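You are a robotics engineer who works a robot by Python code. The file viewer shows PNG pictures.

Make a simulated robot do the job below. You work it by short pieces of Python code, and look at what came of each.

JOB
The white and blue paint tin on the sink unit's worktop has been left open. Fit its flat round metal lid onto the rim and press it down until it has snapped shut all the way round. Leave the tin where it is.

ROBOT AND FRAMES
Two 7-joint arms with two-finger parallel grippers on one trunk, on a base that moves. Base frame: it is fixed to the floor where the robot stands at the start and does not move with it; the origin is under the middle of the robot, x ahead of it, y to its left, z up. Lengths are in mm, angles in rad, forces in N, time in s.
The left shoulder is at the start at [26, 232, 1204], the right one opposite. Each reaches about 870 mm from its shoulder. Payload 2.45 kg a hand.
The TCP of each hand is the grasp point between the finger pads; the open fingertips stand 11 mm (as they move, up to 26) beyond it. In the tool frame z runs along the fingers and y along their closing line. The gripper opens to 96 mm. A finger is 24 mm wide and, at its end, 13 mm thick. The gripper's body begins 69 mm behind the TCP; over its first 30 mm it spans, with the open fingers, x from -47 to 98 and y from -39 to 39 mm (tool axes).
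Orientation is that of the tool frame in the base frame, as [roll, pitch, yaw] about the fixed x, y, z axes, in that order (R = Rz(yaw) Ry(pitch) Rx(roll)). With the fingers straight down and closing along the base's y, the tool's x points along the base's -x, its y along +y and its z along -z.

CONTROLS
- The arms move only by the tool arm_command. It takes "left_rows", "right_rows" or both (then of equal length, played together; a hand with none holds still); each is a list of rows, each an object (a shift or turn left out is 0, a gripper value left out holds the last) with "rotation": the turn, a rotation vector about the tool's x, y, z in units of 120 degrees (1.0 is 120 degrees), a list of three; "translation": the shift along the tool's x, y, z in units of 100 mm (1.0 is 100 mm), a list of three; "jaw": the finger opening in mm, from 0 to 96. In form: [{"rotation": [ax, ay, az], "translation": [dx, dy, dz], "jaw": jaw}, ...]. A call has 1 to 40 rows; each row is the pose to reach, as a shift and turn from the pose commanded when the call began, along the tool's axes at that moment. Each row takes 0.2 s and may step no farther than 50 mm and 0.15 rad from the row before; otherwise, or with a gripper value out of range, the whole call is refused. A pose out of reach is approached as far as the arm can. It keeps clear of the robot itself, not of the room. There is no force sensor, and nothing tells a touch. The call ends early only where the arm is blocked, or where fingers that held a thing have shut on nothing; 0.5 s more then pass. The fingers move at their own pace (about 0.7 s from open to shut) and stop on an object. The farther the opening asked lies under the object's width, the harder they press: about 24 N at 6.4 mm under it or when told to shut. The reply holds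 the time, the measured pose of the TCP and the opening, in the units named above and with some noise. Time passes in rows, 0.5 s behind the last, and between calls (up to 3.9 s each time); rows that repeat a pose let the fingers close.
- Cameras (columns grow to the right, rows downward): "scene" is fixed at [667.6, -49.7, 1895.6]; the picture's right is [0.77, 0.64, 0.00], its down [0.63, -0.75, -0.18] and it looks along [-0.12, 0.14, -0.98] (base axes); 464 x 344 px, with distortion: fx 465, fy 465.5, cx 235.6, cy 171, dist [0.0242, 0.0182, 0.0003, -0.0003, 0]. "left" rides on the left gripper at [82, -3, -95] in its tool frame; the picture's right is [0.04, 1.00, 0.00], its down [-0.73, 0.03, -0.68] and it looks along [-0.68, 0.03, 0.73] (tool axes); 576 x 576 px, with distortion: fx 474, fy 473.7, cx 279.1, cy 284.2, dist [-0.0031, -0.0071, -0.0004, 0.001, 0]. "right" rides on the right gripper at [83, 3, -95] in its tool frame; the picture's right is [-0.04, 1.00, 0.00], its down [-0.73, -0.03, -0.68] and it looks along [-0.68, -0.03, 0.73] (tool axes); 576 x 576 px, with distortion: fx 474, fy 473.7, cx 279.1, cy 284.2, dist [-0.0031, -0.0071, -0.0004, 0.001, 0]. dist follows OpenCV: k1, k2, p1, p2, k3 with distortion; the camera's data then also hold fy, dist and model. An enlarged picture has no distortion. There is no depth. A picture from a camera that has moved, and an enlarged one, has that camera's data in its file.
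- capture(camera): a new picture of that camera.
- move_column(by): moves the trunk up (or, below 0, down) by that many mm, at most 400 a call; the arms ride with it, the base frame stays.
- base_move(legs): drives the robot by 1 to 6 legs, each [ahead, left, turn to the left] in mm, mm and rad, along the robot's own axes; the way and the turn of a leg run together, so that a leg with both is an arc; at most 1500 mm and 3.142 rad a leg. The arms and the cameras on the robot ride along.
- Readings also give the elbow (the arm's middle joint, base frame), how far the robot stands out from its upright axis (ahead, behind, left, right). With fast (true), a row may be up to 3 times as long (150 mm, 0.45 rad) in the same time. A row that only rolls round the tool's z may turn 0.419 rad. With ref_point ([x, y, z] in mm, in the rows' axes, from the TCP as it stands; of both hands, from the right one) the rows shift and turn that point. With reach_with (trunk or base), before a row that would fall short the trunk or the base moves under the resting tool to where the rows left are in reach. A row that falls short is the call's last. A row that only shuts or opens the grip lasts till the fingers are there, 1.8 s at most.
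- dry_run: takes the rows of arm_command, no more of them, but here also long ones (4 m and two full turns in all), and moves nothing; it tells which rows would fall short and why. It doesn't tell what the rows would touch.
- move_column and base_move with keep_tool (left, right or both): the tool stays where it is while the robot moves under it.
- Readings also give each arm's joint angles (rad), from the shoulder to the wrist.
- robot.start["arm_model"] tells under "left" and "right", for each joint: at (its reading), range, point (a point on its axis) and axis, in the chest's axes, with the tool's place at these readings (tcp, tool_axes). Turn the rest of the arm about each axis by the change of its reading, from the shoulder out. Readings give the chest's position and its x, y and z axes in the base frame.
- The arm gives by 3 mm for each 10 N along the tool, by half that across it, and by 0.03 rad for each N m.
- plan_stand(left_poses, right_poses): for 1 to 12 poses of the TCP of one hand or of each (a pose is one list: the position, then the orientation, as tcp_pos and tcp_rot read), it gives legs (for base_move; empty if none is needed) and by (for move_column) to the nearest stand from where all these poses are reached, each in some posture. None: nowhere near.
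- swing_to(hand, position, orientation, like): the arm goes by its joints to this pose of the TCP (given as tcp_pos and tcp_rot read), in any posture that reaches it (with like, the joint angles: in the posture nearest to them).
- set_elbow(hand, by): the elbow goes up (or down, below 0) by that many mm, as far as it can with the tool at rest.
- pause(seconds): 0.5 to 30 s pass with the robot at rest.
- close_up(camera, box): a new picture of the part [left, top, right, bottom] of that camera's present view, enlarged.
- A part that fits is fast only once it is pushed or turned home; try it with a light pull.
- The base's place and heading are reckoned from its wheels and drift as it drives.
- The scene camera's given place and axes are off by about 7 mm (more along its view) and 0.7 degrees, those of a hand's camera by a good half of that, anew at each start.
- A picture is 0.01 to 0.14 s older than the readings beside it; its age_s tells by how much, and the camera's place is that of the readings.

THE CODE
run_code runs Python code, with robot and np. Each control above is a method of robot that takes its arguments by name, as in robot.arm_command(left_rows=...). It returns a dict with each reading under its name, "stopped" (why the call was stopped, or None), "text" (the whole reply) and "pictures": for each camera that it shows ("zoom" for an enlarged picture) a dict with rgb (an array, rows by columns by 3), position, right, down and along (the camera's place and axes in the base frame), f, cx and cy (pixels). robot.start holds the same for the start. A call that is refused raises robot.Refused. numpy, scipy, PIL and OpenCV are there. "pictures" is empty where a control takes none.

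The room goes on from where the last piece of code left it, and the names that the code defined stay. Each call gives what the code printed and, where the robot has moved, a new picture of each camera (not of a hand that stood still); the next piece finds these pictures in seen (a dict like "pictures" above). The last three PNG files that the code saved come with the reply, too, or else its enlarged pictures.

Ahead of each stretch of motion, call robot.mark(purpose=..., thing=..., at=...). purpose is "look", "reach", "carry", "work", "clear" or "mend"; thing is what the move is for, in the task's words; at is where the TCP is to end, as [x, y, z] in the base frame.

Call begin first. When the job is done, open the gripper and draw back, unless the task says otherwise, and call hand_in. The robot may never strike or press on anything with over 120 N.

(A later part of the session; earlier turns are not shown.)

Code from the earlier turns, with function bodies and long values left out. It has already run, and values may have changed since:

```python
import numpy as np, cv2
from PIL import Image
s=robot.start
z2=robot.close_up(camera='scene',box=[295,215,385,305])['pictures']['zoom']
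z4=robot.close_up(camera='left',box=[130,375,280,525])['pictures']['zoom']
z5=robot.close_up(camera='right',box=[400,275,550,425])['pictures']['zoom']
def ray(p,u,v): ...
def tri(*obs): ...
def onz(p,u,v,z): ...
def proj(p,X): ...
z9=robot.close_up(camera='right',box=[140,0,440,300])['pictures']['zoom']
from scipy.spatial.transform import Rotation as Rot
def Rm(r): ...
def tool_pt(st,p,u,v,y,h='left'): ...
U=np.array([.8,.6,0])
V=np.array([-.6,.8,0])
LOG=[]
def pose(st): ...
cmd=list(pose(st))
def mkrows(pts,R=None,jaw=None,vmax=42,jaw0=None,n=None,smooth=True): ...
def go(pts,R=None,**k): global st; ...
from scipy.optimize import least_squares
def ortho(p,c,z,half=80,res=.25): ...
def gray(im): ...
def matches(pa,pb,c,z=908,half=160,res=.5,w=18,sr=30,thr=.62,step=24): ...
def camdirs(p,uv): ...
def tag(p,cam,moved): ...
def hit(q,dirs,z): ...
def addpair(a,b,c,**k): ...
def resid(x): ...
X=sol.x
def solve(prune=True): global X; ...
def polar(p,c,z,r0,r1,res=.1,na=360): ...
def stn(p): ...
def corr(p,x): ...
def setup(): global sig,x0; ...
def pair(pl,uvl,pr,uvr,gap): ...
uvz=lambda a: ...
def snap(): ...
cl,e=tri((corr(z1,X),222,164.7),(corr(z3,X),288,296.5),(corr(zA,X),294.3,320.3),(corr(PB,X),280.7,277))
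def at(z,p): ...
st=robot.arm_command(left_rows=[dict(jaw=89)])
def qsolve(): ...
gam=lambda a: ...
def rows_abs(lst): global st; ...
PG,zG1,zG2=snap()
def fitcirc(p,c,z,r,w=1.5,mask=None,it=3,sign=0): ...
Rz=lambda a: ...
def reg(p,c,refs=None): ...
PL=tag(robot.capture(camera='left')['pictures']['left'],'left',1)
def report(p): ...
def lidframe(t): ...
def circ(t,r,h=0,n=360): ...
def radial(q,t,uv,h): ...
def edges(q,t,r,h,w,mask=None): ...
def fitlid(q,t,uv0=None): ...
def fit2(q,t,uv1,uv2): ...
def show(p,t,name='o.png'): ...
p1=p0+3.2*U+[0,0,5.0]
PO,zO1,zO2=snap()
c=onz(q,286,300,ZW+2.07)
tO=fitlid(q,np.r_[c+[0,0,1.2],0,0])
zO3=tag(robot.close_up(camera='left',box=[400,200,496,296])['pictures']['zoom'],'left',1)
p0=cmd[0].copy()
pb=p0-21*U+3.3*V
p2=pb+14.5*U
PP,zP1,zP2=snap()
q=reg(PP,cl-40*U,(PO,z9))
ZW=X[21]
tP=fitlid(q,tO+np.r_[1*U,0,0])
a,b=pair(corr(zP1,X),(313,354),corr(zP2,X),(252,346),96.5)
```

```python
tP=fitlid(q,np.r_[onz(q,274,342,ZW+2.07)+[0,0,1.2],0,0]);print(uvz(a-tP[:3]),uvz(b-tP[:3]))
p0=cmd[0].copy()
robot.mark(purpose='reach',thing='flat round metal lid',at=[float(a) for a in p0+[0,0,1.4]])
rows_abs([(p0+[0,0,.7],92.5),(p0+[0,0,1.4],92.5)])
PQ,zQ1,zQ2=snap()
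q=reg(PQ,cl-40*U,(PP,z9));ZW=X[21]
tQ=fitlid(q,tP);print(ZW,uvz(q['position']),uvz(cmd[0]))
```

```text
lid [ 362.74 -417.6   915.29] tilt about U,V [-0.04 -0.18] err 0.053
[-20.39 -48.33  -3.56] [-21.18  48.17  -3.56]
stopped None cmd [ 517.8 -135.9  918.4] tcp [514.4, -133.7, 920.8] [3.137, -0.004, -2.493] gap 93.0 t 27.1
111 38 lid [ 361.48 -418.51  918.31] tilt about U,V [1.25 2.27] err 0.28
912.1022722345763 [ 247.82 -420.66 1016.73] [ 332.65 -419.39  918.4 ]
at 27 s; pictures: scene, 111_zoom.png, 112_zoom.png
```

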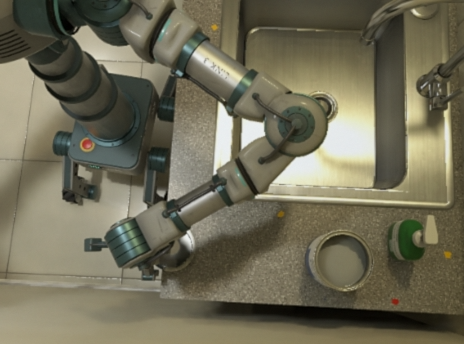

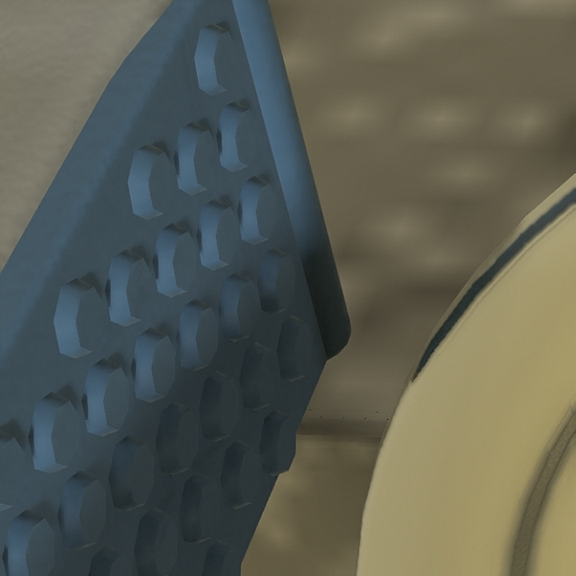

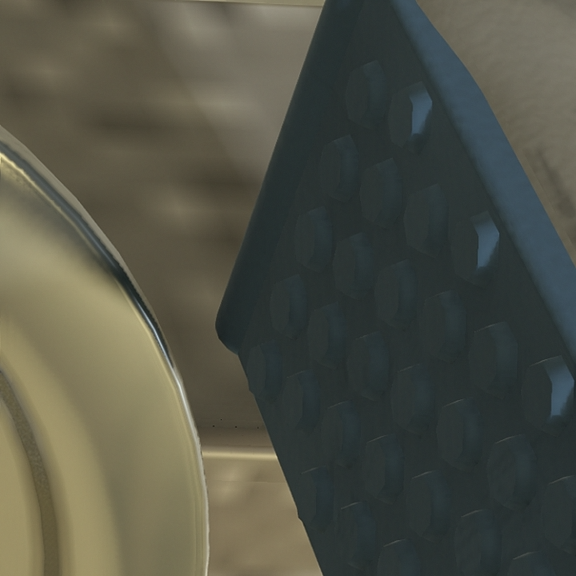

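```python
def fitlid2(q,t,wide=4):
    best=None
    for du in (-wide,-wide/2,0,wide/2,wide):
        tt=np.array(t,float)+np.r_[du*U,0,0]
        for w in (2,1.2,.7,.5):
            e1=edges(q,tt,49.4,0,w);e2=edges(q,tt,16.25,-1.23,w+.3)
            f=least_squares(lambda t:np.r_[radial(q,t,e1,0)-49.4,radial(q,t,e2,-1.23)-16.25],tt,loss='cauchy',f_scale=.15);tt=f.x
        e=np.median(np.abs(f.fun))
        if best is None or e<best[0]:best=(e,tt)
    e,t=best;print('lid',uvz(t[:3]),'tilt about U,V',np.degrees(t[3:]).round(2),'err',e.round(3));return t
tQ=fitlid2(q,tP)
a,b=pair(corr(zQ1,X),(350,334),corr(zQ2,X),(217,326),93.3);print(uvz(a-tQ[:3]),uvz(b-tQ[:3]))
PQ2=tag(robot.capture(camera='left')['pictures']['left'],'left',1)
fitlid2(corr(at(PQ2,PQ),X),tQ)
show(PQ,tQ)
```

```text
lid [ 366.5  -416.36  915.48] tilt about U,V [-0.01 -0.02] err 0.055
[-23.63 -47.07  -3.33] [-24.16  46.23  -3.33]
lid [ 366.49 -416.36  915.48] tilt about U,V [-0.   -0.01] err 0.055
at 27 s; pictures: o.png
```

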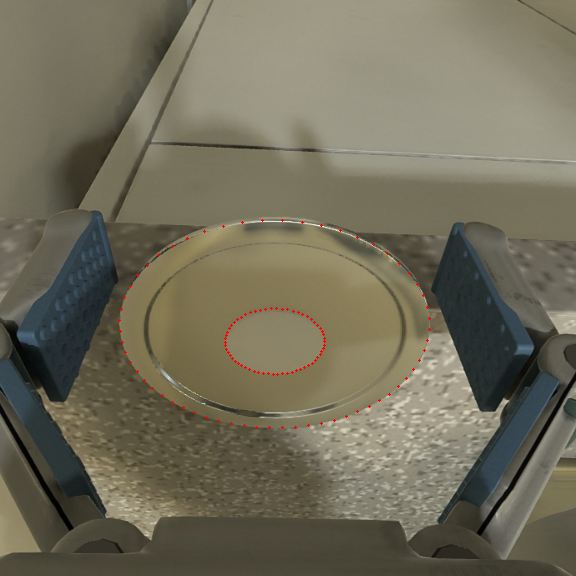

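```python
AM=s['arm_model']['left'];rng=np.array(AM['range'])
def fk(qq,st_,dz=0):
    C=np.array(st_['chest axes']).T;c0=np.array(st_['chest position'])+[0,0,dz]
    R=np.eye(3);t=np.zeros(3);pts=[]
    for i in range(7):
        p=np.array(AM['point'][i]);ax=np.array(AM['axis'][i]);pts.append(R@p+t)
        Q=Rot.from_rotvec(ax/np.linalg.norm(ax)*(qq[i]-AM['at'][i])).as_matrix()
        t=R@(p-Q@p)+t;R=R@Q
    return c0+C@(R@AM['tcp']+t),C@R@np.array(AM['tool_axes']).T,[c0+C@p for p in pts]
qn=np.array(st['left_joint angles']);p_,R_,pts=fk(qn,st);print(qn,p_,st['left_tcp_pos'],Rot.from_matrix(R_).as_euler('xyz'),[uvz(p) for p in pts])
def ik(p,R,q0,dz=0,w=.5):
    def f(qq):
        a,B,_=fk(qq,st,dz);return np.r_[a-p,300*Rot.from_matrix(B@R.T).as_rotvec(),w*(qq-q0)]
    r_=least_squares(f,np.clip(q0,rng[:,0]+.06,rng[:,1]-.06),bounds=(rng[:,0]+.05,rng[:,1]-.05));return r_.x,np.linalg.norm(r_.fun[:6])
def Rside(phi,sg):
    a=np.cos(phi)*U-np.sin(phi)*V;y=np.array([0,0,sg*1.]);return np.stack([np.cross(y,a),y,a],1)
rs=np.random.RandomState(0)
for dz in (0,120,185):
  for sg in (1,-1):
    R=Rside(np.radians(33),sg);p=tQ[:3]-65*R[:,2];sols=[]
    for k in range(14):
        qq,e=ik(p,R,qn if k==0 else rs.uniform(rng[:,0],rng[:,1]),dz)
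        if e<1:sols.append(qq)
    print(dz,sg,'x',uvz(R[:,0]),len(sols))
    for qq in sols[:5]:print('   ',qq.round(2),uvz(fk(qq,st,dz)[2][3]).round(0))
```

```text
[ 1.496  1.23  -1.684  2.121  1.431 -1.407  2.608] [ 513.2706 -131.3378  923.2765] [514.4, -133.7, 920.8] [ 3.1408 -0.0039 -2.4953] [array([ 222.91,  -37.23, 1203.57]), array([ 293.21,  -46.42, 1203.49]), array([ 385.04,  -92.93, 1199.85]), array([ 585.52, -227.97, 1184.83]), array([ 515.46, -304.57, 1164.39]), array([ 332.68, -413.19, 1129.9 ]), array([ 332.47, -413.17, 1074.87])]
0 1 x [0.54 0.84 0.  ] 7
    [-0.21 -0.02 -0.38  2.05 -1.65 -1.47 -0.26] [284.  10. 864.]
    [ 0.03  0.37 -0.74  2.05  1.76  1.95  2.91] [394. -83. 876.]
    [ 0.03  0.37 -0.75  2.05 -1.38 -1.96 -0.23] [395. -84. 876.]
    [-0.24 -0.1  -0.32  2.05 -1.7  -1.38 -0.25] [259.  22. 868.]
    [-0.12  0.17 -0.53  2.05 -1.54 -1.68 -0.26] [338. -26. 862.]
0 -1 x [-0.54 -0.84  0.  ] 8
    [ 0.03  0.37 -0.75  2.05 -1.38 -1.96  2.91] [395. -84. 876.]
    [-0.19  0.03 -0.42  2.05  1.52  1.52 -0.26] [298.   2. 862.]
    [-0.23 -0.06 -0.35  2.05  1.46  1.42 -0.26] [270.  17. 866.]
    [ 0.03  0.37 -0.75  2.05 -1.38 -1.96  2.91] [395. -84. 876.]
    [-0.26 -0.16 -0.28  2.05  1.4   1.3  -0.24] [238.  31. 872.]
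120 1 x [0.54 0.84 0.  ] 1
    [ 0.05  0.36 -0.85  1.66 -1.25 -1.96  0.17] [388. -87. 995.]
120 -1 x [-0.54 -0.84  0.  ] 4
    [-0.27 -0.35 -0.02  1.67 -2.02 -1.12 -2.92] [ 184.   33. 1007.]
    [ 0.05  0.36 -0.85  1.67  1.89  1.96  0.17] [388. -87. 995.]
    [-0.2   0.01 -0.37  1.67  1.49  1.5   0.12] [290.   3. 983.]
    [-0.27 -0.35 -0.02  1.67  1.12  1.12  0.22] [ 184.   33. 1007.]
185 1 x [0.54 0.84 0.  ] 2
    [-0.13 -0.   -0.37  1.4  -1.66 -1.52  0.33] [ 284.  -17. 1045.]
    [ 0.12  0.33 -0.96  1.4  -1.13 -1.96  0.41] [ 372. -106. 1058.]
185 -1 x [-0.54 -0.84  0.  ] 5
    [-0.1   0.08 -0.48  1.4   1.59  1.61  0.32] [ 307.  -31. 1045.]
    [-0.19 -0.35  0.07  1.4   1.02  1.16  0.45] [ 183.    8. 1067.]
    [-0.19 -0.29 -0.    1.4  -2.03 -1.21 -2.73] [ 200.    8. 1061.]
    [-0.19 -0.35  0.07  1.4  -2.12 -1.16 -2.7 ] [ 183.    8. 1067.]
    [-0.08  0.1  -0.52  1.4   1.62  1.64  0.32] [ 314.  -36. 1045.]
at 27 s; pictures: none, as the robot has not moved
```

```python
ct,e=tri((corr(z2,X),247,176),(corr(z4,X),248,452));print(uvz(ct),e,ZW)
zT=tag(robot.close_up(camera='scene',box=[296,224,386,298])['pictures']['zoom'],'scene',0)
Image.fromarray(np.hstack([ortho(corr(p,X),ct,ct[2],half=64,res=.2) for p in (zT,z5,z4)])).save('o.png')
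for sg,q0 in ((1,[-.13,0,-.37,1.4,-1.66,-1.52,.33]),(-1,[-.1,.08,-.48,1.4,1.59,1.61,.32])):
    R=Rside(np.radians(33),sg);a_=R[:,2];qq=np.array(q0);print('sg',sg)
    pre=tQ[:3]-110*a_;qp,e=ik(pre,R,qq,185);print('pre',qp.round(2),round(e,2))
    for f in np.linspace(0,1,7):
        p_,R_,pts=fk(qn+(qp-qn)*f,st,185);print('   swing',uvz(p_).round(0),uvz(pts[5]).round(0),uvz(pts[3]).round(0))
    R3=Rside(np.radians(45),sg);Rv=Rot.from_rotvec(np.cross(R3[:,2],[0,0,-1])*np.pi/2).as_matrix()@R3
    way=[(pre,R),(tQ[:3]-65*a_,R),(tQ[:3]-65*a_+[0,0,100],R),(ct-80*R3[:,2]+[0,0,30],R3),(ct-80*R3[:,2],R3),(ct+[0,0,60],Rv),(ct+45*R3[:,2]+[0,0,10],Rv)]
    qq=qp
    for (pa,Ra),(pb_,Rb) in zip(way[:-1],way[1:]):
        em=0
        for f in np.linspace(.1,1,10):
            qq,e=ik(pa+(pb_-pa)*f,Rot.from_rotvec(f*Rot.from_matrix(Rb@Ra.T).as_rotvec()).as_matrix()@Ra,qq,185);em=max(em,e)
        print(qq.round(2),round(em,2),uvz(fk(qq,st,185)[2][3]).round(0))
```

```text
[ 695.63 -430.69 1025.31] [0.3, 0.3] 912.1022722345763
sg 1
pre [-0.16 -0.06 -0.42  1.38 -1.71 -1.58  0.33] 0.0
   swing [ 332. -413. 1108.] [ 333. -413. 1315.] [ 586. -228. 1370.]
   swing [ 301. -508. 1076.] [ 272. -436. 1267.] [ 541. -274. 1314.]
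   swing [ 254. -569. 1053.] [ 213. -441. 1210.] [ 490. -286. 1237.]
   swing [ 227. -586. 1029.] [ 165. -427. 1145.] [ 434. -258. 1156.]
   swing [ 235. -556.  994.] [ 131. -396. 1073.] [ 377. -194. 1088.]
   swing [ 260. -475.  950.] [ 112. -338.  993.] [ 320. -104. 1050.]
   swing [ 274. -356.  915.] [ 101. -244.  915.] [ 264.   -5. 1048.]
[-0.13 -0.   -0.37  1.4  -1.66 -1.52  0.33] 0.0 [ 284.  -17. 1045.]
[-0.21  0.01 -0.38  1.79 -1.65 -1.5   0.01] 0.0 [ 293.    8. 1048.]
[-0.64  0.62  0.25  1.92 -1.09 -0.95  0.3 ] 0.0 [ 516.   73. 1155.]
[-0.6   0.6   0.2   1.82 -1.18 -0.93  0.38] 0.0 [ 508.   67. 1144.]
[-0.88  1.64  0.55  1.29  1.71 -1.24 -0.92] 0.0 [ 626. -136. 1391.]
[-1.1   2.06  0.    0.99  2.63 -0.86 -1.34] 7.61 [ 573. -244. 1429.]
sg -1
pre [-0.12  0.01 -0.53  1.38  1.54  1.67  0.33] 0.0
   swing [ 332. -413. 1108.] [ 333. -413. 1315.] [ 586. -228. 1370.]
   swing [ 171. -460. 1089.] [ 277. -436. 1264.] [ 544. -271. 1316.]
   swing [  41. -492. 1117.] [ 222. -439. 1204.] [ 496. -283. 1242.]
   swing [  -1. -533. 1154.] [ 174. -425. 1137.] [ 445. -259. 1163.]
   swing [  58. -568. 1134.] [ 139. -391. 1064.] [ 392. -200. 1096.]
   swing [ 174. -526. 1033.] [ 116. -333.  988.] [ 338. -116. 1054.]
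   swing [ 274. -356.  915.] [ 101. -244.  916.] [ 286.  -19. 1045.]
[-0.1   0.08 -0.48  1.4   1.59  1.61  0.32] 0.0 [ 307.  -31. 1045.]
[-0.16  0.12 -0.48  1.79  1.58  1.62  0.  ] 0.0 [ 323.  -11. 1047.]
[-0.68  0.77  0.16  1.92  2.1   1.09  0.39] 0.0 [ 550.   57. 1184.]
[-0.62  0.74  0.1   1.82  2.03  1.07  0.46] 0.0 [ 541.   51. 1170.]
[-0.76  2.19 -0.4   1.29  2.76 -0.76  1.78] 99.5 [ 557. -237. 1503.]
[-1.1   2.06  0.    0.98  2.63 -0.86  1.8 ] 7.62 [ 573. -244. 1429.]
at 27 s; pictures: o.png
```

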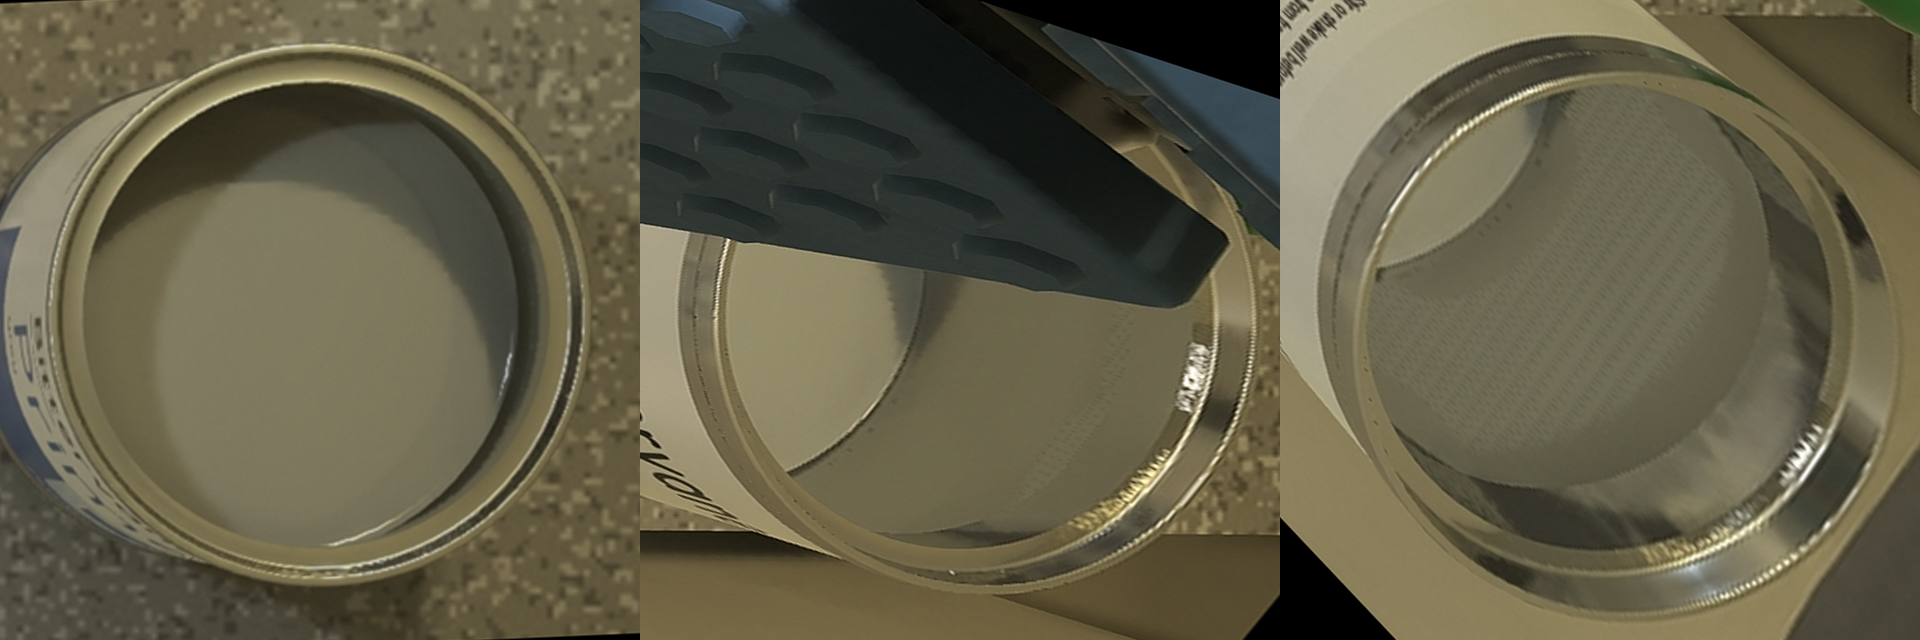

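```python
p0=cmd[0].copy()
robot.mark(purpose='mend',thing='flat round metal lid',at=[float(a) for a in p0-22*U+[0,0,190]])
rows_abs([(p0-10*U,None),(p0-22*U+[0,0,5],None)])
st=robot.move_column(by=185);print(st['text'])
cmd=list(pose(st))
Rs=Rside(np.radians(33),1);aa=Rs[:,2]
pre=tQ[:3]-115*aa+[0,0,-1]
rows,_,_=mkrows([pre+[0,0,70]-15*aa,pre],Rs,jaw=40,jaw0=93);print(len(rows))
print(robot.dry_run(left_rows=rows))
```

```text
stopped None cmd [ 500.2 -149.1  923.4] tcp [497.8, -148.1, 926.3] [3.138, -0.004, -2.493] gap 93.0 t 28.2
time: 31.0
left_tcp_pos: [499.2, -149.8, 1109.4]
left_tcp_rot: [3.136, -0.007, -2.494]
left_finger_gap: 93.0
left_joint angles: [0.963, 1.119, -1.075, 2.101, 1.325, -1.642, 2.615]
left_elbow: [591.5, 156.6, 1305.2]
right_tcp_pos: [151.5, -422.2, 1420.9]
right_tcp_rot: [-3.139, -0.003, 2.084]
right_finger_gap: 95.8
right_joint angles: [1.857, 0.548, -1.262, 1.597, -1.288, 2.011, -1.99]
right_elbow: [-135.7, -414.2, 1486.1]
trunk travel left (down, up): [-557.0, 10.0]
robot x, y, heading: [47.0, 46.4, -1.054]
stands out: [510.0, 311.0, 607.0, 461.0]
chest position: [50.2, 41.9, 1389.2]
chest axes: [[0.4911, -0.8711, -0.0034], [0.8711, 0.4911, -0.0011], [0.0027, -0.0024, 1.0]]
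25
{'stopped': None, 'text': 'left hand would fall short: row 20, 21, 22, 23, 24, 25 (row 20: joint 3, 6 at its end (1 is at the shoulder); short by 4.0 mm and 0.052 rad; another posture of the arm reaches the last pose; with reach_with the robot looks for a place from which the rows are in reach)', 'left hand would fall short': 'row 20, 21, 22, 23, 24, 25 (row 20: joint 3, 6 at its end (1 is at the shoulder); short by 4.0 mm and 0.052 rad; another posture of the arm reaches the last pose; with reach_with the robot looks for a place from which the rows are in reach)', 'pictures': {}}
at 31 s; pictures: scene, right, left
```

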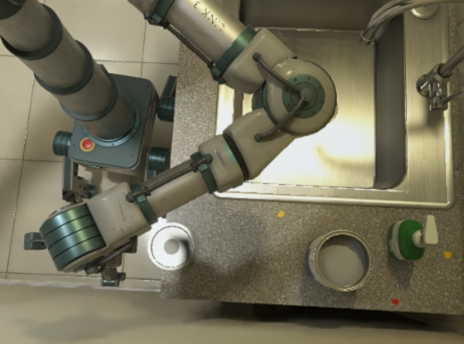

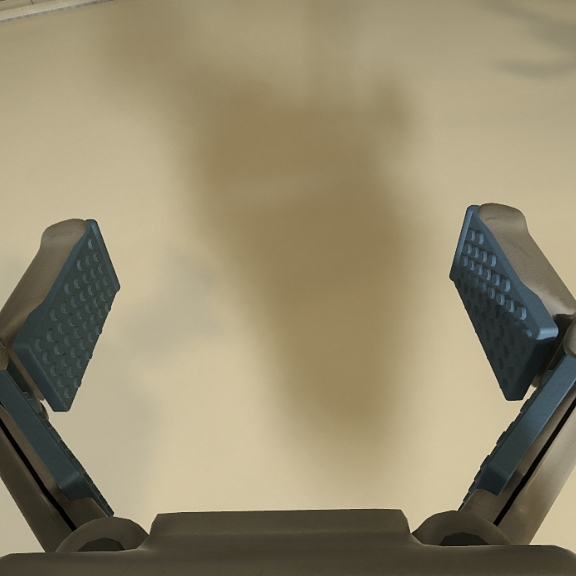

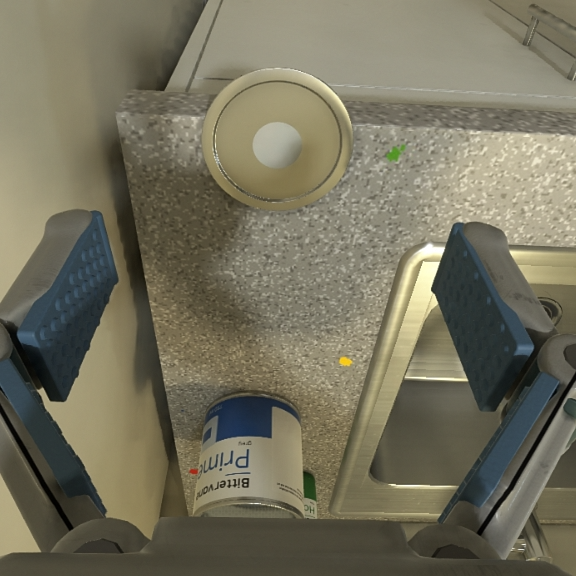

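```python
PR=tag(robot.capture(camera='left')['pictures']['left'],'left',1)
from scipy.spatial.transform import Slerp
from scipy.interpolate import PchipInterpolator
def poserows(way,jaw=None,jaw0=None,vmax=40,wmax=.125):
    p0,R0=cmd;ps=[p0]+[np.array(w[0],float) for w in way];Rr=Rot.from_matrix([R0]+[w[1] for w in way])
    qs=Rr.as_quat()
    for i in range(1,len(qs)):
        if qs[i]@qs[i-1]<0:qs[i]*=-1
    Z=np.c_[ps,qs]
    if len(Z)>2:
        for _ in range(4):
            o=[Z[0]]
            for a,b in zip(Z[:-1],Z[1:]):o+=[.75*a+.25*b,.25*a+.75*b]
            Z=np.array(o+[Z[-1]])
    else: Z=np.array([Z[0]+(Z[1]-Z[0])*f for f in np.linspace(0,1,40)])
    Rr=Rot.from_quat(Z[:,3:]);c=np.maximum(np.linalg.norm(np.diff(Z[:,:3],axis=0),axis=1)/vmax,(Rr[:-1].inv()*Rr[1:]).magnitude()/wmax)+1e-9
    L=np.r_[0,np.cumsum(c)];n=int(np.ceil(L[-1]+1.4));sp=np.ones(n);sp[0]=.55;sp[-1]=.35
    if n>2:sp[-2]=.7
    sl=Slerp(L,Rr);rows=[]
    for a in np.minimum(np.cumsum(sp)/sp.sum(),1):
        p=np.array([np.interp(a*L[-1],L,Z[:,i]) for i in range(3)]);R=sl(a*L[-1]).as_matrix()
        row=dict(translation=[float(x) for x in R0.T@(p-p0)/100],rotation=[float(x) for x in Rot.from_matrix(R0.T@R).as_rotvec()/np.radians(120)])
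        if jaw is not None: row['jaw']=float(jaw if jaw0 is None else jaw0+(jaw-jaw0)*a)
        rows.append(row)
    return rows
def Rpp(phi,pitch):
    R=Rside(np.radians(phi),1);return Rot.from_rotvec(np.cross(R[:,2],[0,0,-1])*np.radians(pitch)).as_matrix()@R
W=lambda u,v,z:u*U+v*V+np.array([0,0,z])
tests={'a':[(W(280,-380,1030),Rpp(75,45)),(W(260,-370,940),Rpp(65,0)),(pre,Rs)],
 'b':[(W(280,-370,990),Rpp(45,70)),(W(255,-350,925),Rpp(45,30)),(pre,Rs)],
 'c':[(W(300,-380,1080),Rpp(60,10)),(W(260,-360,960),Rpp(50,0)),(pre,Rs)],
 'd':[(W(230,-330,960),Rpp(20,70)),(pre,Rs)]}
for k,w in tests.items():
    rows=poserows(w,40,93);print(k,len(rows),robot.dry_run(left_rows=rows[:40])['text'])
```

```text
a 33 every row is in reach
b 29 left hand would fall short: row 26, 27, 28, 29 (row 26: joint 3, 6 at its end (1 is at the shoulder); short by 2.0 mm and 0.087 rad; another posture of the arm reaches the last pose; with reach_with the robot looks for a place from which the rows are in reach)
c 28 left hand would fall short: row 19, 20, 21, 22, 23, 24, 25, 26, 27, 28 (row 19: joint 3, 6 at its end (1 is at the shoulder); short by 4.0 mm and 0.087 rad; another posture of the arm reaches the last pose; with reach_with the robot looks for a place from which the rows are in reach)
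d 26 left hand would fall short: row 24, 25, 26 (row 24: joint 3, 6 at its end (1 is at the shoulder); short by 6.0 mm and 0.14 rad; another posture of the arm reaches the last pose; with reach_with the robot looks for a place from which the rows are in reach)
at 31 s; pictures: scene
```

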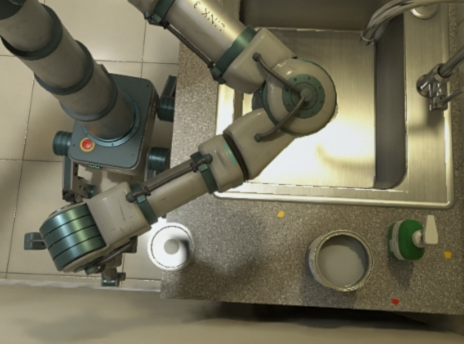

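```python
def longrow(p,R):
    p0,R0=cmd;return dict(translation=[float(x) for x in R0.T@(p-p0)/100],rotation=[float(x) for x in Rot.from_matrix(R0.T@R).as_rotvec()/np.radians(120)])
R3=Rpp(45,0)
tail=[(tQ[:3]-62*aa,Rs),(tQ[:3]-62*aa+[0,0,80],Rs),(ct-82*R3[:,2]+[0,0,30],R3),(ct-82*R3[:,2],R3),(ct+[0,0,60],Rpp(45,90)),(ct+45*R3[:,2]+[0,0,5],Rpp(45,90))]
tests={'a':[(W(275,-380,1030),Rpp(75,45)),(W(245,-360,940),Rpp(65,0)),(pre,Rs)],
 'e':[(W(275,-380,1020),Rpp(62,55)),(W(245,-355,930),Rpp(58,5)),(pre,Rs)],
 'f':[(W(270,-380,1000),Rpp(52,60)),(W(245,-350,925),Rpp(52,10)),(pre,Rs)]}
for k,w in tests.items():
    rows=poserows(w,40,93,wmax=.135);print(k,len(rows),robot.dry_run(left_rows=(rows+[longrow(*t) for t in tail])[:40])['text'])
```

```text
a 31 every row is in reach
e 29 left hand would fall short: row 23, 24, 25, 26, 27, 28, 29, 30, 31, 32, 33, 34 (row 23: joint 3, 6 at its end (1 is at the shoulder); short by 5.0 mm and 0.052 rad; another posture of the arm reaches the last pose; with reach_with the robot looks for a place from which the rows are in reach)
f 28 left hand would fall short: row 24, 25, 26, 27, 28, 29, 30, 31, 32, 33 (row 24: joint 3, 6 at its end (1 is at the shoulder); short by 12.0 mm and 0.175 rad; another posture of the arm reaches the last pose; with reach_with the robot looks for a place from which the rows are in reach)
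at 31 s; pictures: scene
```

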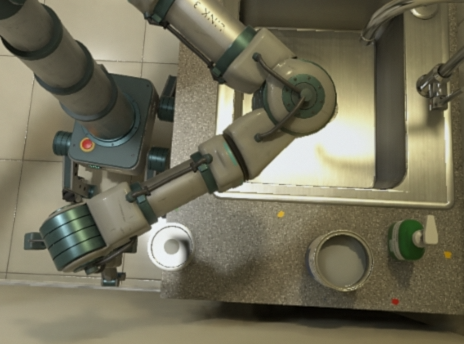

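```python
def gow(way,**k):
    global st
    rows=poserows(way,**k);st=robot.arm_command(left_rows=rows)
    cmd[0]=np.array(way[-1][0],float);cmd[1]=way[-1][1];LOG.append(st)
    p,R=pose(st)
    print('stopped',st['stopped'],'cmd',uvz(cmd[0]),'tcp',uvz(p),'rot err',Rot.from_matrix(R@cmd[1].T).as_rotvec().round(3),'gap',st['left_finger_gap'],'elbow',uvz(np.array(st['left_elbow'])),st['left_joint angles'],'t',st['time'])
robot.mark(purpose='reach',thing='flat round metal lid',at=[float(a) for a in pre])
gow(tests['a'],jaw=30,jaw0=93,wmax=.135)
print(st['text'])
```

```text
stopped None cmd [ 270.05 -353.73  914.48] tcp [ 271.84 -351.38  913.1 ] rot err [-0.    -0.011 -0.004] gap 29.0 elbow [ 349.32  -88.74 1055.7 ] [0.072, 0.244, -0.986, 1.374, -1.199, -2.012, 0.394] t 38.4
time: 38.4
left_tcp_pos: [428.3, -118.0, 913.1]
left_tcp_rot: [1.56, 0.001, 1.634]
left_finger_gap: 29.0
left_joint angles: [0.072, 0.244, -0.986, 1.374, -1.199, -2.012, 0.394]
left_elbow: [332.7, 138.6, 1055.7]
right_tcp_pos: [150.7, -421.2, 1421.4]
right_tcp_rot: [-3.14, -0.003, 2.084]
right_finger_gap: 95.8
right_joint angles: [1.861, 0.545, -1.26, 1.59, -1.288, 2.012, -1.993]
right_elbow: [-138.4, -415.6, 1488.6]
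left joints allow a turn about the tool's z of: [3.316, -2.618]
trunk travel left (down, up): [-557.0, 10.0]
robot x, y, heading: [47.1, 46.3, -1.054]
stands out: [510.0, 312.0, 371.0, 462.0]
chest position: [48.3, 42.0, 1388.1]
chest axes: [[0.4911, -0.8711, -0.0026], [0.8711, 0.4911, 0.0005], [0.0009, -0.0025, 1.0]]
at 38 s; pictures: scene, left
```

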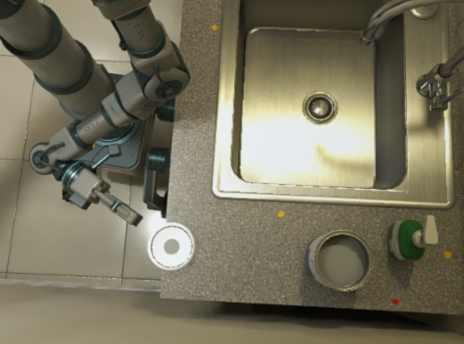

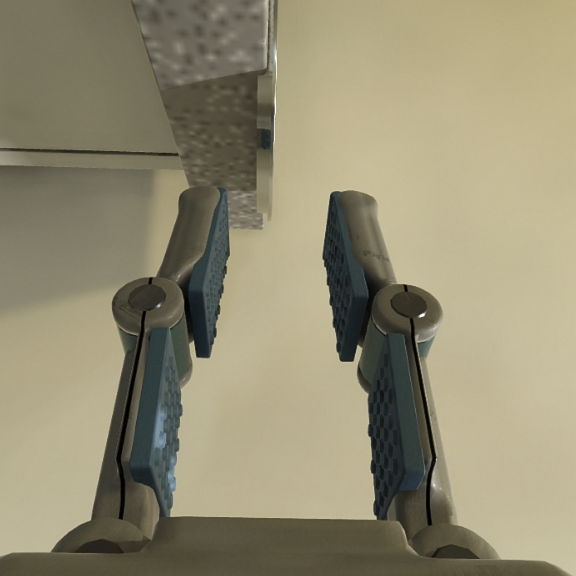

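```python
PS=tag(robot.capture(camera='left')['pictures']['left'],'left',1)
zS1=tag(robot.close_up(camera='left',box=[150,0,390,240])['pictures']['zoom'],'left',1)
zS2=tag(robot.close_up(camera='left',box=[215,145,311,241])['pictures']['zoom'],'left',1)
zS3=tag(robot.close_up(camera='scene',box=[100,195,200,275])['pictures']['zoom'],'scene',0)
print(uvz(PS['position']))
```

```text
[ 237.22 -231.04  910.5 ]
at 38 s; pictures: 133_zoom.png, 134_zoom.png, 135_zoom.png
```

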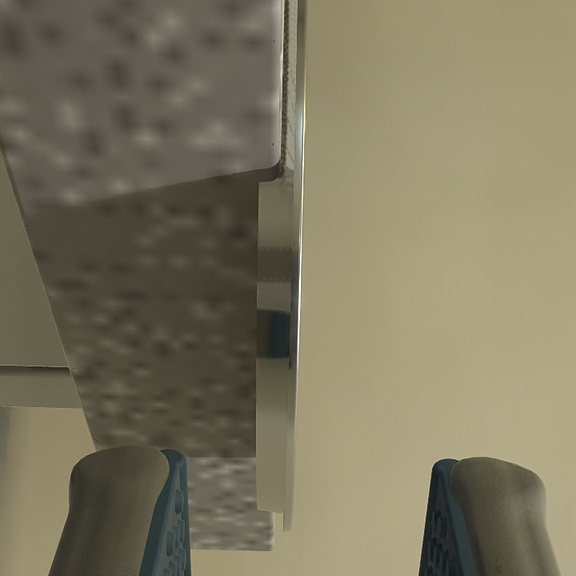

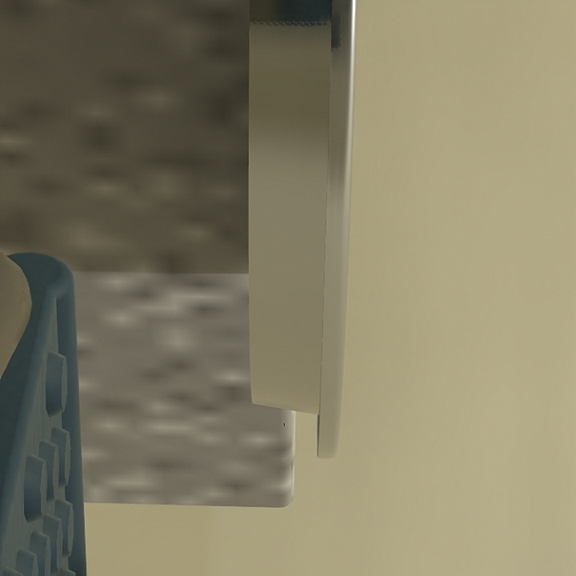

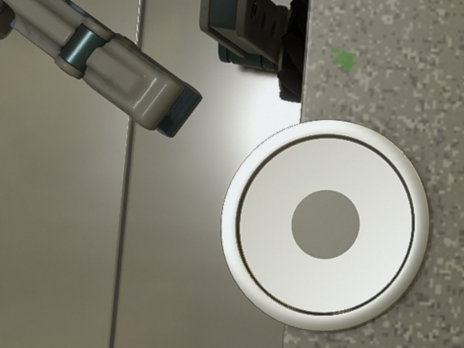

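```python
qs_=corr(zS3,X)
cL,r_,e=fitcirc(qs_,tQ[:3],ZW+3.3,49.4);print('lid',uvz(cL),r_)
t1_,t2_=onz(qs_,202,97,928),onz(qs_,171,137,928);tip=(t1_+t2_)/2;print('tip',uvz(t1_),uvz(t2_),'in tool axes from lid',(tip-cL)@Rs)
print('tcp from lid',(np.array(st['left_tcp_pos'])-cL)@Rs)
q=corr(zS1,X)
a,b=pair(q,(186,458),q,(433,467),29.5);print('lip near corners',(a-cL)@Rs,(b-cL)@Rs,'cam',(q['position']-cL)@Rs)
q2=corr(zS2,X)
for n,uv in (('flange top',(335,457)),('flange bottom',(318,457)),('plug top',(318,414)),('plug bottom',(252,403))):
    o,d=ray(q2,*uv);k=(cL-o)[:2]@d[:2]/(d[:2]@d[:2]);p=o+k*d;print(n,np.linalg.norm((p-cL)[:2]).round(2),(p[2]-cL[2]).round(2))
for n,qq_,uv,r_ in (('top',q2,(355,20),49.4),('fl bot',q2,(331,20),49.4),('plug bot',q2,(250,20),45.5),('top',q,(306,60),49.4),('plug bot',q,(259,185),45.5)):
    o,d=ray(qq_,*uv);k=(cL-o)[:2]@d[:2]/(d[:2]@d[:2]);m=np.linalg.norm((o+k*d-cL)[:2]);p=o+(k-np.sqrt(r_**2-m**2))*d;print(n,((p-cL)@Rs).round(2))
```

```text
lid [ 366.85 -416.7   915.4 ] 49.09643989996314
tip [ 306.58 -360.48  928.  ] [ 293.51 -379.85  928.  ] in tool axes from lid [  2.6492  12.5977 -81.3706]
tcp from lid [   3.0413   -2.3023 -115.2567]
lip near corners [  76.3361   -6.2469 -193.922 ] [  91.821    -6.2469 -219.0312] cam [  86.0846   -4.7734 -209.7403]
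flange top 50.03 -2.0
flange bottom 50.06 -3.31
plug top 46.78 -3.39
plug bottom 46.09 -8.51
top [  5.55  -2.06 -49.08]
fl bot [  5.5   -3.52 -49.09]
plug bot [  3.44  -8.52 -45.36]
top [ 41.04  -2.2  -27.49]
plug bot [ 26.47  -8.61 -37.  ]
at 38 s; pictures: none, as the robot has not moved
```

```python
o,d=ray(q,309.5,462.5);print('finger mid',(o+d*140-cL)@Rs)
p1=cmd[0]+50.5*aa-2*Rs[:,0]+[0,0,-1.5]
robot.mark(purpose='reach',thing='flat round metal lid',at=[float(a) for a in p1])
go([p1],n=4,jaw=22,jaw0=29)
PT=tag(robot.capture(camera='left')['pictures']['left'],'left',1)
zT1=tag(robot.close_up(camera='left',box=[190,130,370,310])['pictures']['zoom'],'left',1)
zT3=tag(robot.close_up(camera='scene',box=[100,195,200,275])['pictures']['zoom'],'scene',0)
```

```text
finger mid [ 12.6118  -0.936  -90.631 ]
stopped None cmd [ 478.8 -119.5  913. ] tcp [479.9, -116.9, 912.4] [1.56, -0.001, 1.634] gap 22.6 elbow [324.8, 153.8, 1051.8] t 39.6
at 40 s; pictures: scene, left, 138_zoom.png, 139_zoom.png
```

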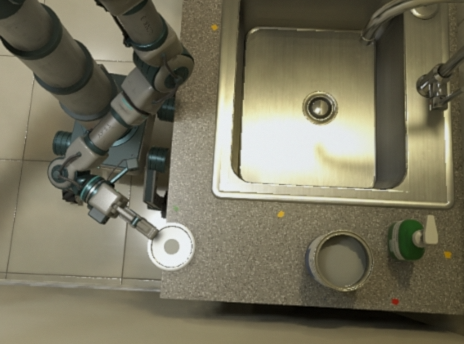

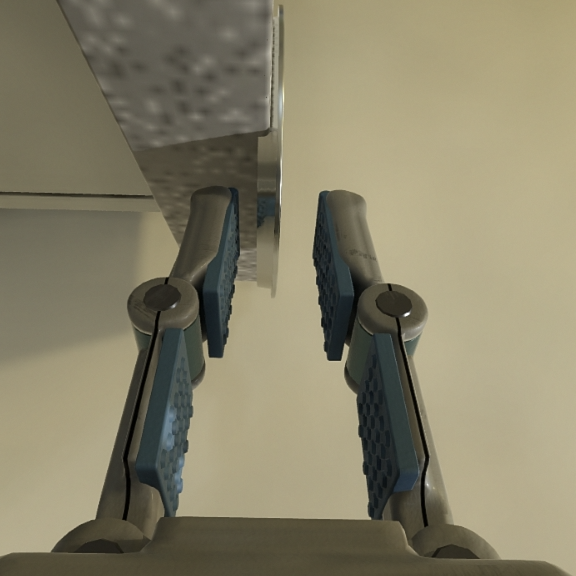

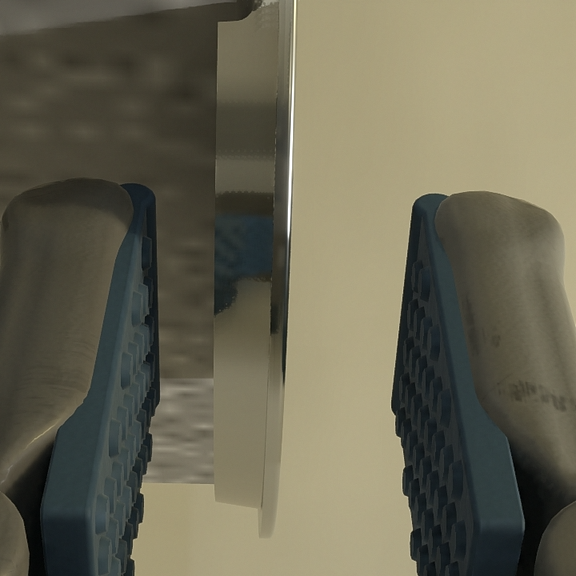

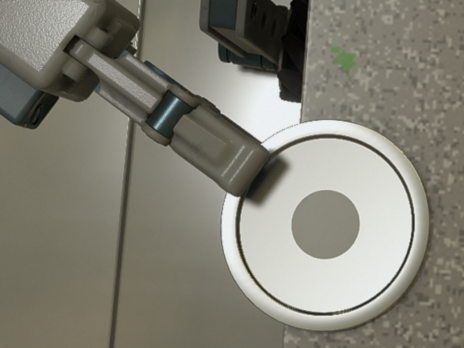

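```python
p1=cmd[0]+[0,0,-2.2]+0.5*aa
robot.mark(purpose='reach',thing='flat round metal lid',at=[float(a) for a in p1])
rows_abs([(p1,14),(p1,0)])
if 2<st['left_finger_gap']<9:
    p2=p1+[0,0,22]+8*U
    robot.mark(purpose='carry',thing='flat round metal lid',at=[float(a) for a in p2])
    go([p2],n=3)
PU=tag(robot.capture(camera='left')['pictures']['left'],'left',1)
zU1=tag(robot.close_up(camera='left',box=[120,0,440,320])['pictures']['zoom'],'left',1)
zU3=tag(robot.close_up(camera='scene',box=[110,195,210,275])['pictures']['zoom'],'scene',0)
```

```text
stopped None cmd [ 479.3 -119.5  910.8] tcp [480.6, -115.1, 911.3] [1.561, -0.002, 1.636] gap 3.3 t 40.2
stopped None cmd [ 485.7 -114.7  932.8] tcp [487.2, -112.4, 933.4] [1.562, -0.001, 1.632] gap 3.3 elbow [311.1, 169.1, 1048.3] t 41.2
at 41 s; pictures: scene, left, 144_zoom.png, 145_zoom.png
```

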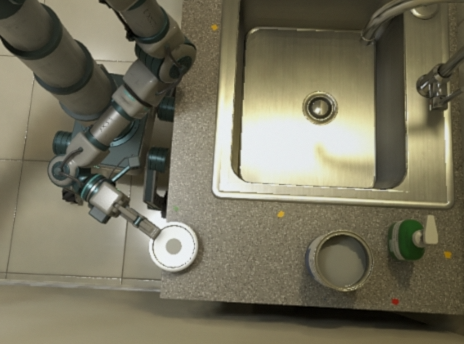

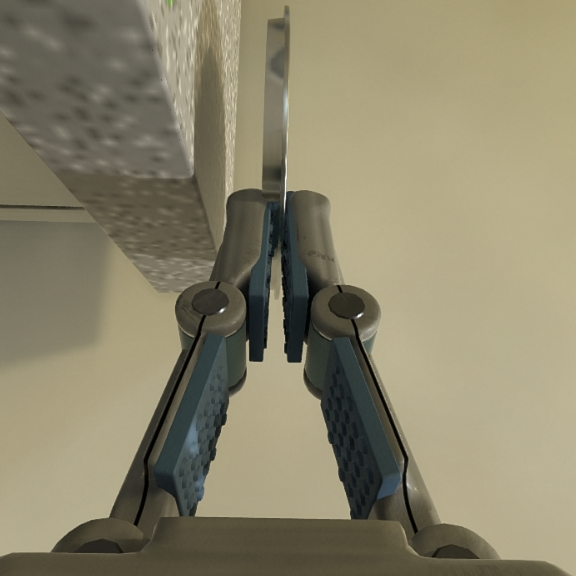

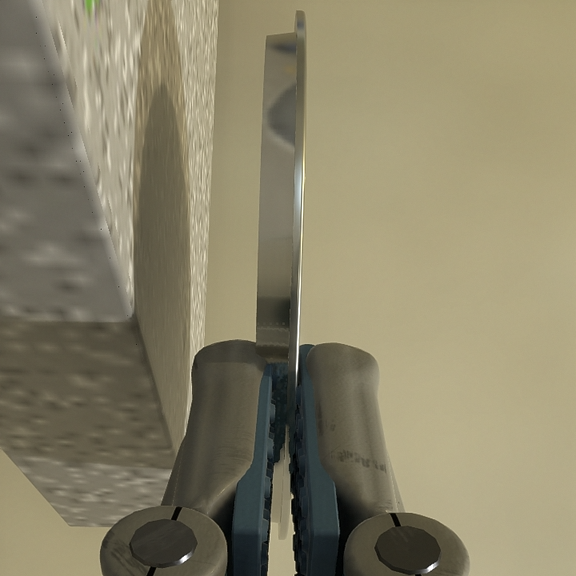

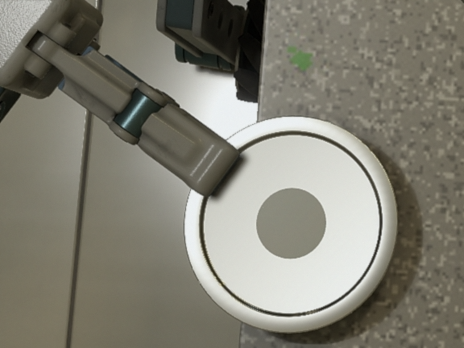

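```python
R3=Rpp(45,0);a3=R3[:,2];x3=R3[:,0]
ph=ct-(63+20)*a3+[0,0,24]
way=[(cmd[0]+60*U+[0,0,115],Rpp(36,0)),(ph-60*U+[0,0,12],Rpp(43,0)),(ph,R3)]
print(robot.dry_run(left_rows=poserows(way,vmax=35))['text'])
robot.mark(purpose='carry',thing='flat round metal lid',at=[float(a) for a in ph])
gow(way,vmax=35)
PV=tag(robot.capture(camera='left')['pictures']['left'],'left',1)
zV1=tag(robot.close_up(camera='left',box=[80,0,400,320])['pictures']['zoom'],'left',1)
zV3=tag(robot.close_up(camera='scene',box=[286,216,386,296])['pictures']['zoom'],'scene',0)
```

```text
every row is in reach
stopped None cmd [ 636.94 -372.   1049.31] tcp [ 637.68 -370.76 1051.  ] rot err [ 0.003 -0.011  0.001] gap 3.3 elbow [ 583.84   30.12 1224.2 ] [-0.719, 0.96, -0.002, 1.906, -0.972, -1.279, 0.525] t 44.7
at 45 s; pictures: scene, left, 150_zoom.png, 151_zoom.png
```

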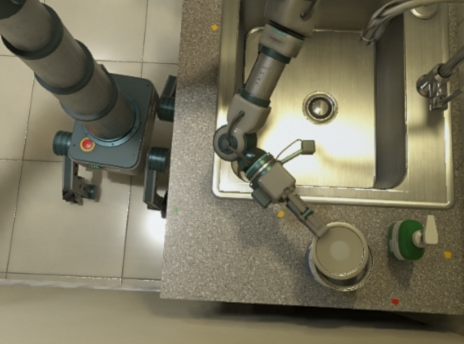

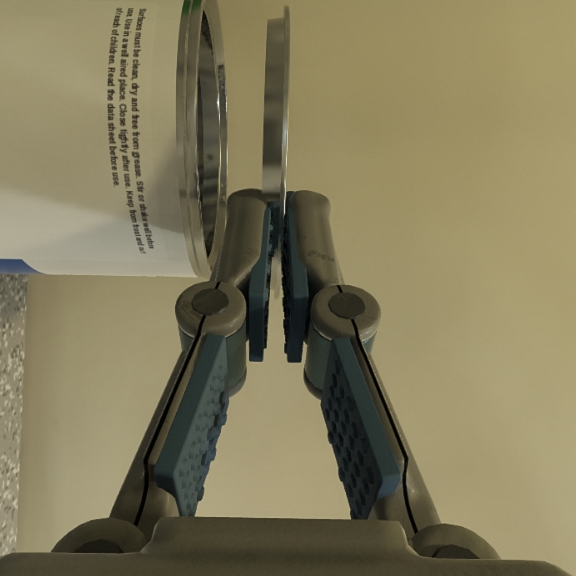

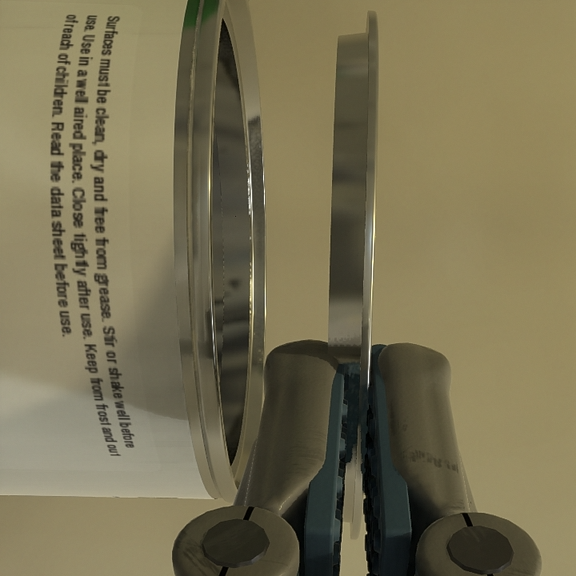

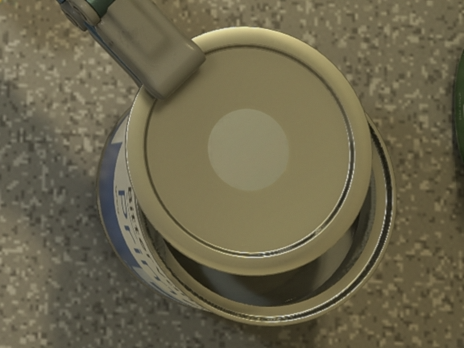

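```python
cT,rT,e=fitcirc(corr(zT,X),ct,1025.3,54,mask=lambda a:(a<110)|(a>255));print('tin',uvz(cT),rT,e)
q=corr(zV1,X);print('cam',(q['position']-cT)@R3)
def oncyl(q,uv,c,r_,far=False):
    o,d=ray(q,*uv);n=np.linalg.norm(d[:2]);k=(c-o)[:2]@d[:2]/n**2;m=np.linalg.norm((o+k*d-c)[:2])
    return o+(k+(1 if far else -1)*np.sqrt(max(r_**2-m**2,0))/n)*d,m
for uv,f_ in (((209,200),0),((266,250),1),((175,200),0),((222,498),0)):
    p,m=oncyl(q,uv,cT,rT,f_);print(uv,((p-cT)@R3).round(2),round(m,2))
for h in (22,25):
    c,r_,e=fitcirc(corr(zV3,X),onz(corr(zV3,X),249,150,1025.3+h),1025.3+h,49.4,mask=lambda a:(a<100)|(a>160));print(h,((c-cT)@R3).round(2),r_,e)
    for uv in ((378,180),(372,12),(355,538)):
        p,m=oncyl(q,uv,c,49.4);print('   ',uv,((p-cT)@R3).round(2),round(m,2))
o,d=ray(q,300,341);print('tip',(o+d*140-cT)@R3)
zV2=robot.close_up(camera='left',box=[160,180,290,310])
```

```text
tin [ 694.1  -429.72 1025.3 ] 53.81354995886951 0.13705139548253698
cam [  85.148    22.933  -177.3131]
(209, 200) [ 30.17   2.42 -44.56] 10.83
(266, 250) [-22.32   2.82  48.97] 0.84
(175, 200) [ 30.03  -2.93 -44.66] 10.6
(222, 498) [-40.48  -1.45 -35.98] 54.15
22 [  4.18  22.   -18.94] 49.95106319412589 0.051461460502345346
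    (378, 180) [ 38.17  28.53 -54.79] 18.9
    (372, 12) [ 53.2   27.54 -25.1 ] 46.71
    (355, 538) [-33.25  27.68 -55.26] 52.15
25 [  3.66  25.   -19.34] 49.77167582784338 0.0520327260792115
    (378, 180) [ 38.14  28.53 -54.72] 19.53
    (372, 12) [ 52.88  27.58 -23.59] 47.3
    (355, 538) [-33.3   27.68 -55.2 ] 51.5
tip [ 12.9097  17.1999 -57.5268]
at 45 s; pictures: 153_zoom.png
```

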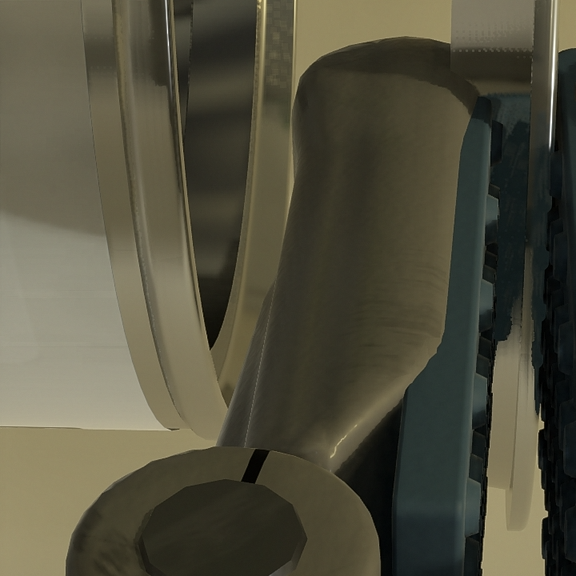

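```python
p1=cmd[0]-2.3*x3+1*a3+[0,0,-21.5]
robot.mark(purpose='carry',thing='flat round metal lid',at=[float(a) for a in p1])
go([p1],n=4)
PW=tag(robot.capture(camera='left')['pictures']['left'],'left',1)
zW1=tag(robot.close_up(camera='left',box=[120,0,440,320])['pictures']['zoom'],'left',1)
zW3=tag(robot.close_up(camera='scene',box=[286,216,386,296])['pictures']['zoom'],'scene',0)
```

```text
stopped None cmd [ 733.4   82.1 1027.8] tcp [735.1, 82.5, 1029.6] [1.564, -0.001, 1.425] gap 3.3 elbow [445.8, 366.8, 1207.4] t 45.8
at 46 s; pictures: scene, left, 156_zoom.png, 157_zoom.png
```

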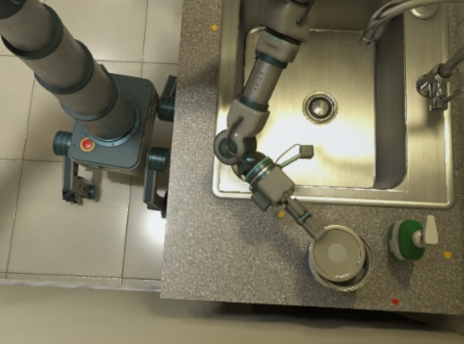

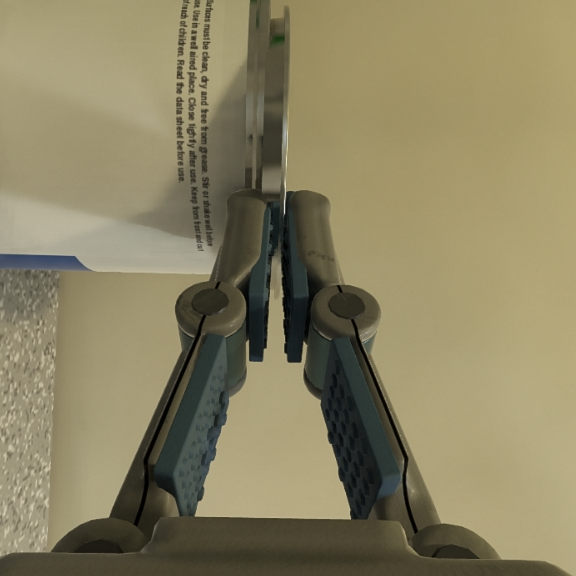

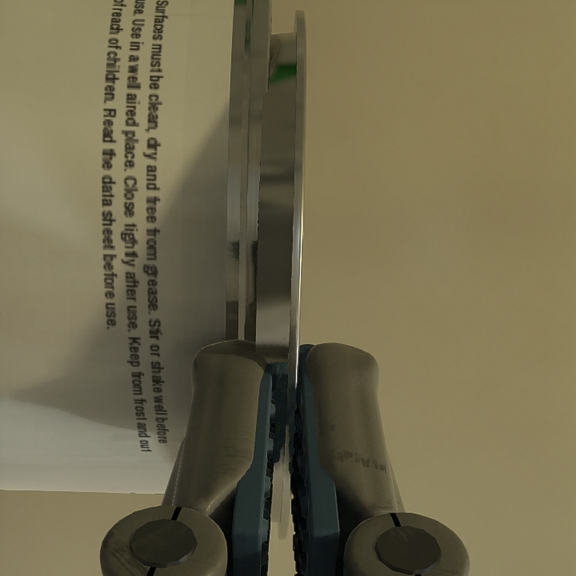

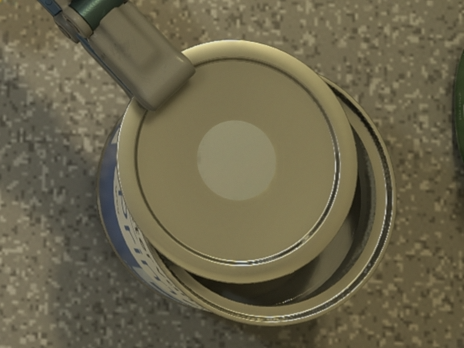

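```python
p1=cmd[0]+[0,0,-2.3]
rows_abs([(p1,None)])
robot.mark(purpose='clear',thing='flat round metal lid',at=[float(a) for a in p1])
rows_abs([(p1,9),(p1,20)])
PX=tag(robot.capture(camera='left')['pictures']['left'],'left',1)
zX1=tag(robot.close_up(camera='left',box=[120,0,440,320])['pictures']['zoom'],'left',1)
zX3=tag(robot.close_up(camera='scene',box=[286,216,386,296])['pictures']['zoom'],'scene',0)
```

```text
stopped None cmd [ 733.4   82.1 1025.5] tcp [733.5, 82.0, 1027.3] [1.564, -0.001, 1.425] gap 3.3 t 46.5
stopped None cmd [ 733.4   82.1 1025.5] tcp [733.4, 81.7, 1027.2] [1.568, -0.001, 1.425] gap 19.9 t 47.2
at 47 s; pictures: scene, left, 162_zoom.png, 163_zoom.png
```

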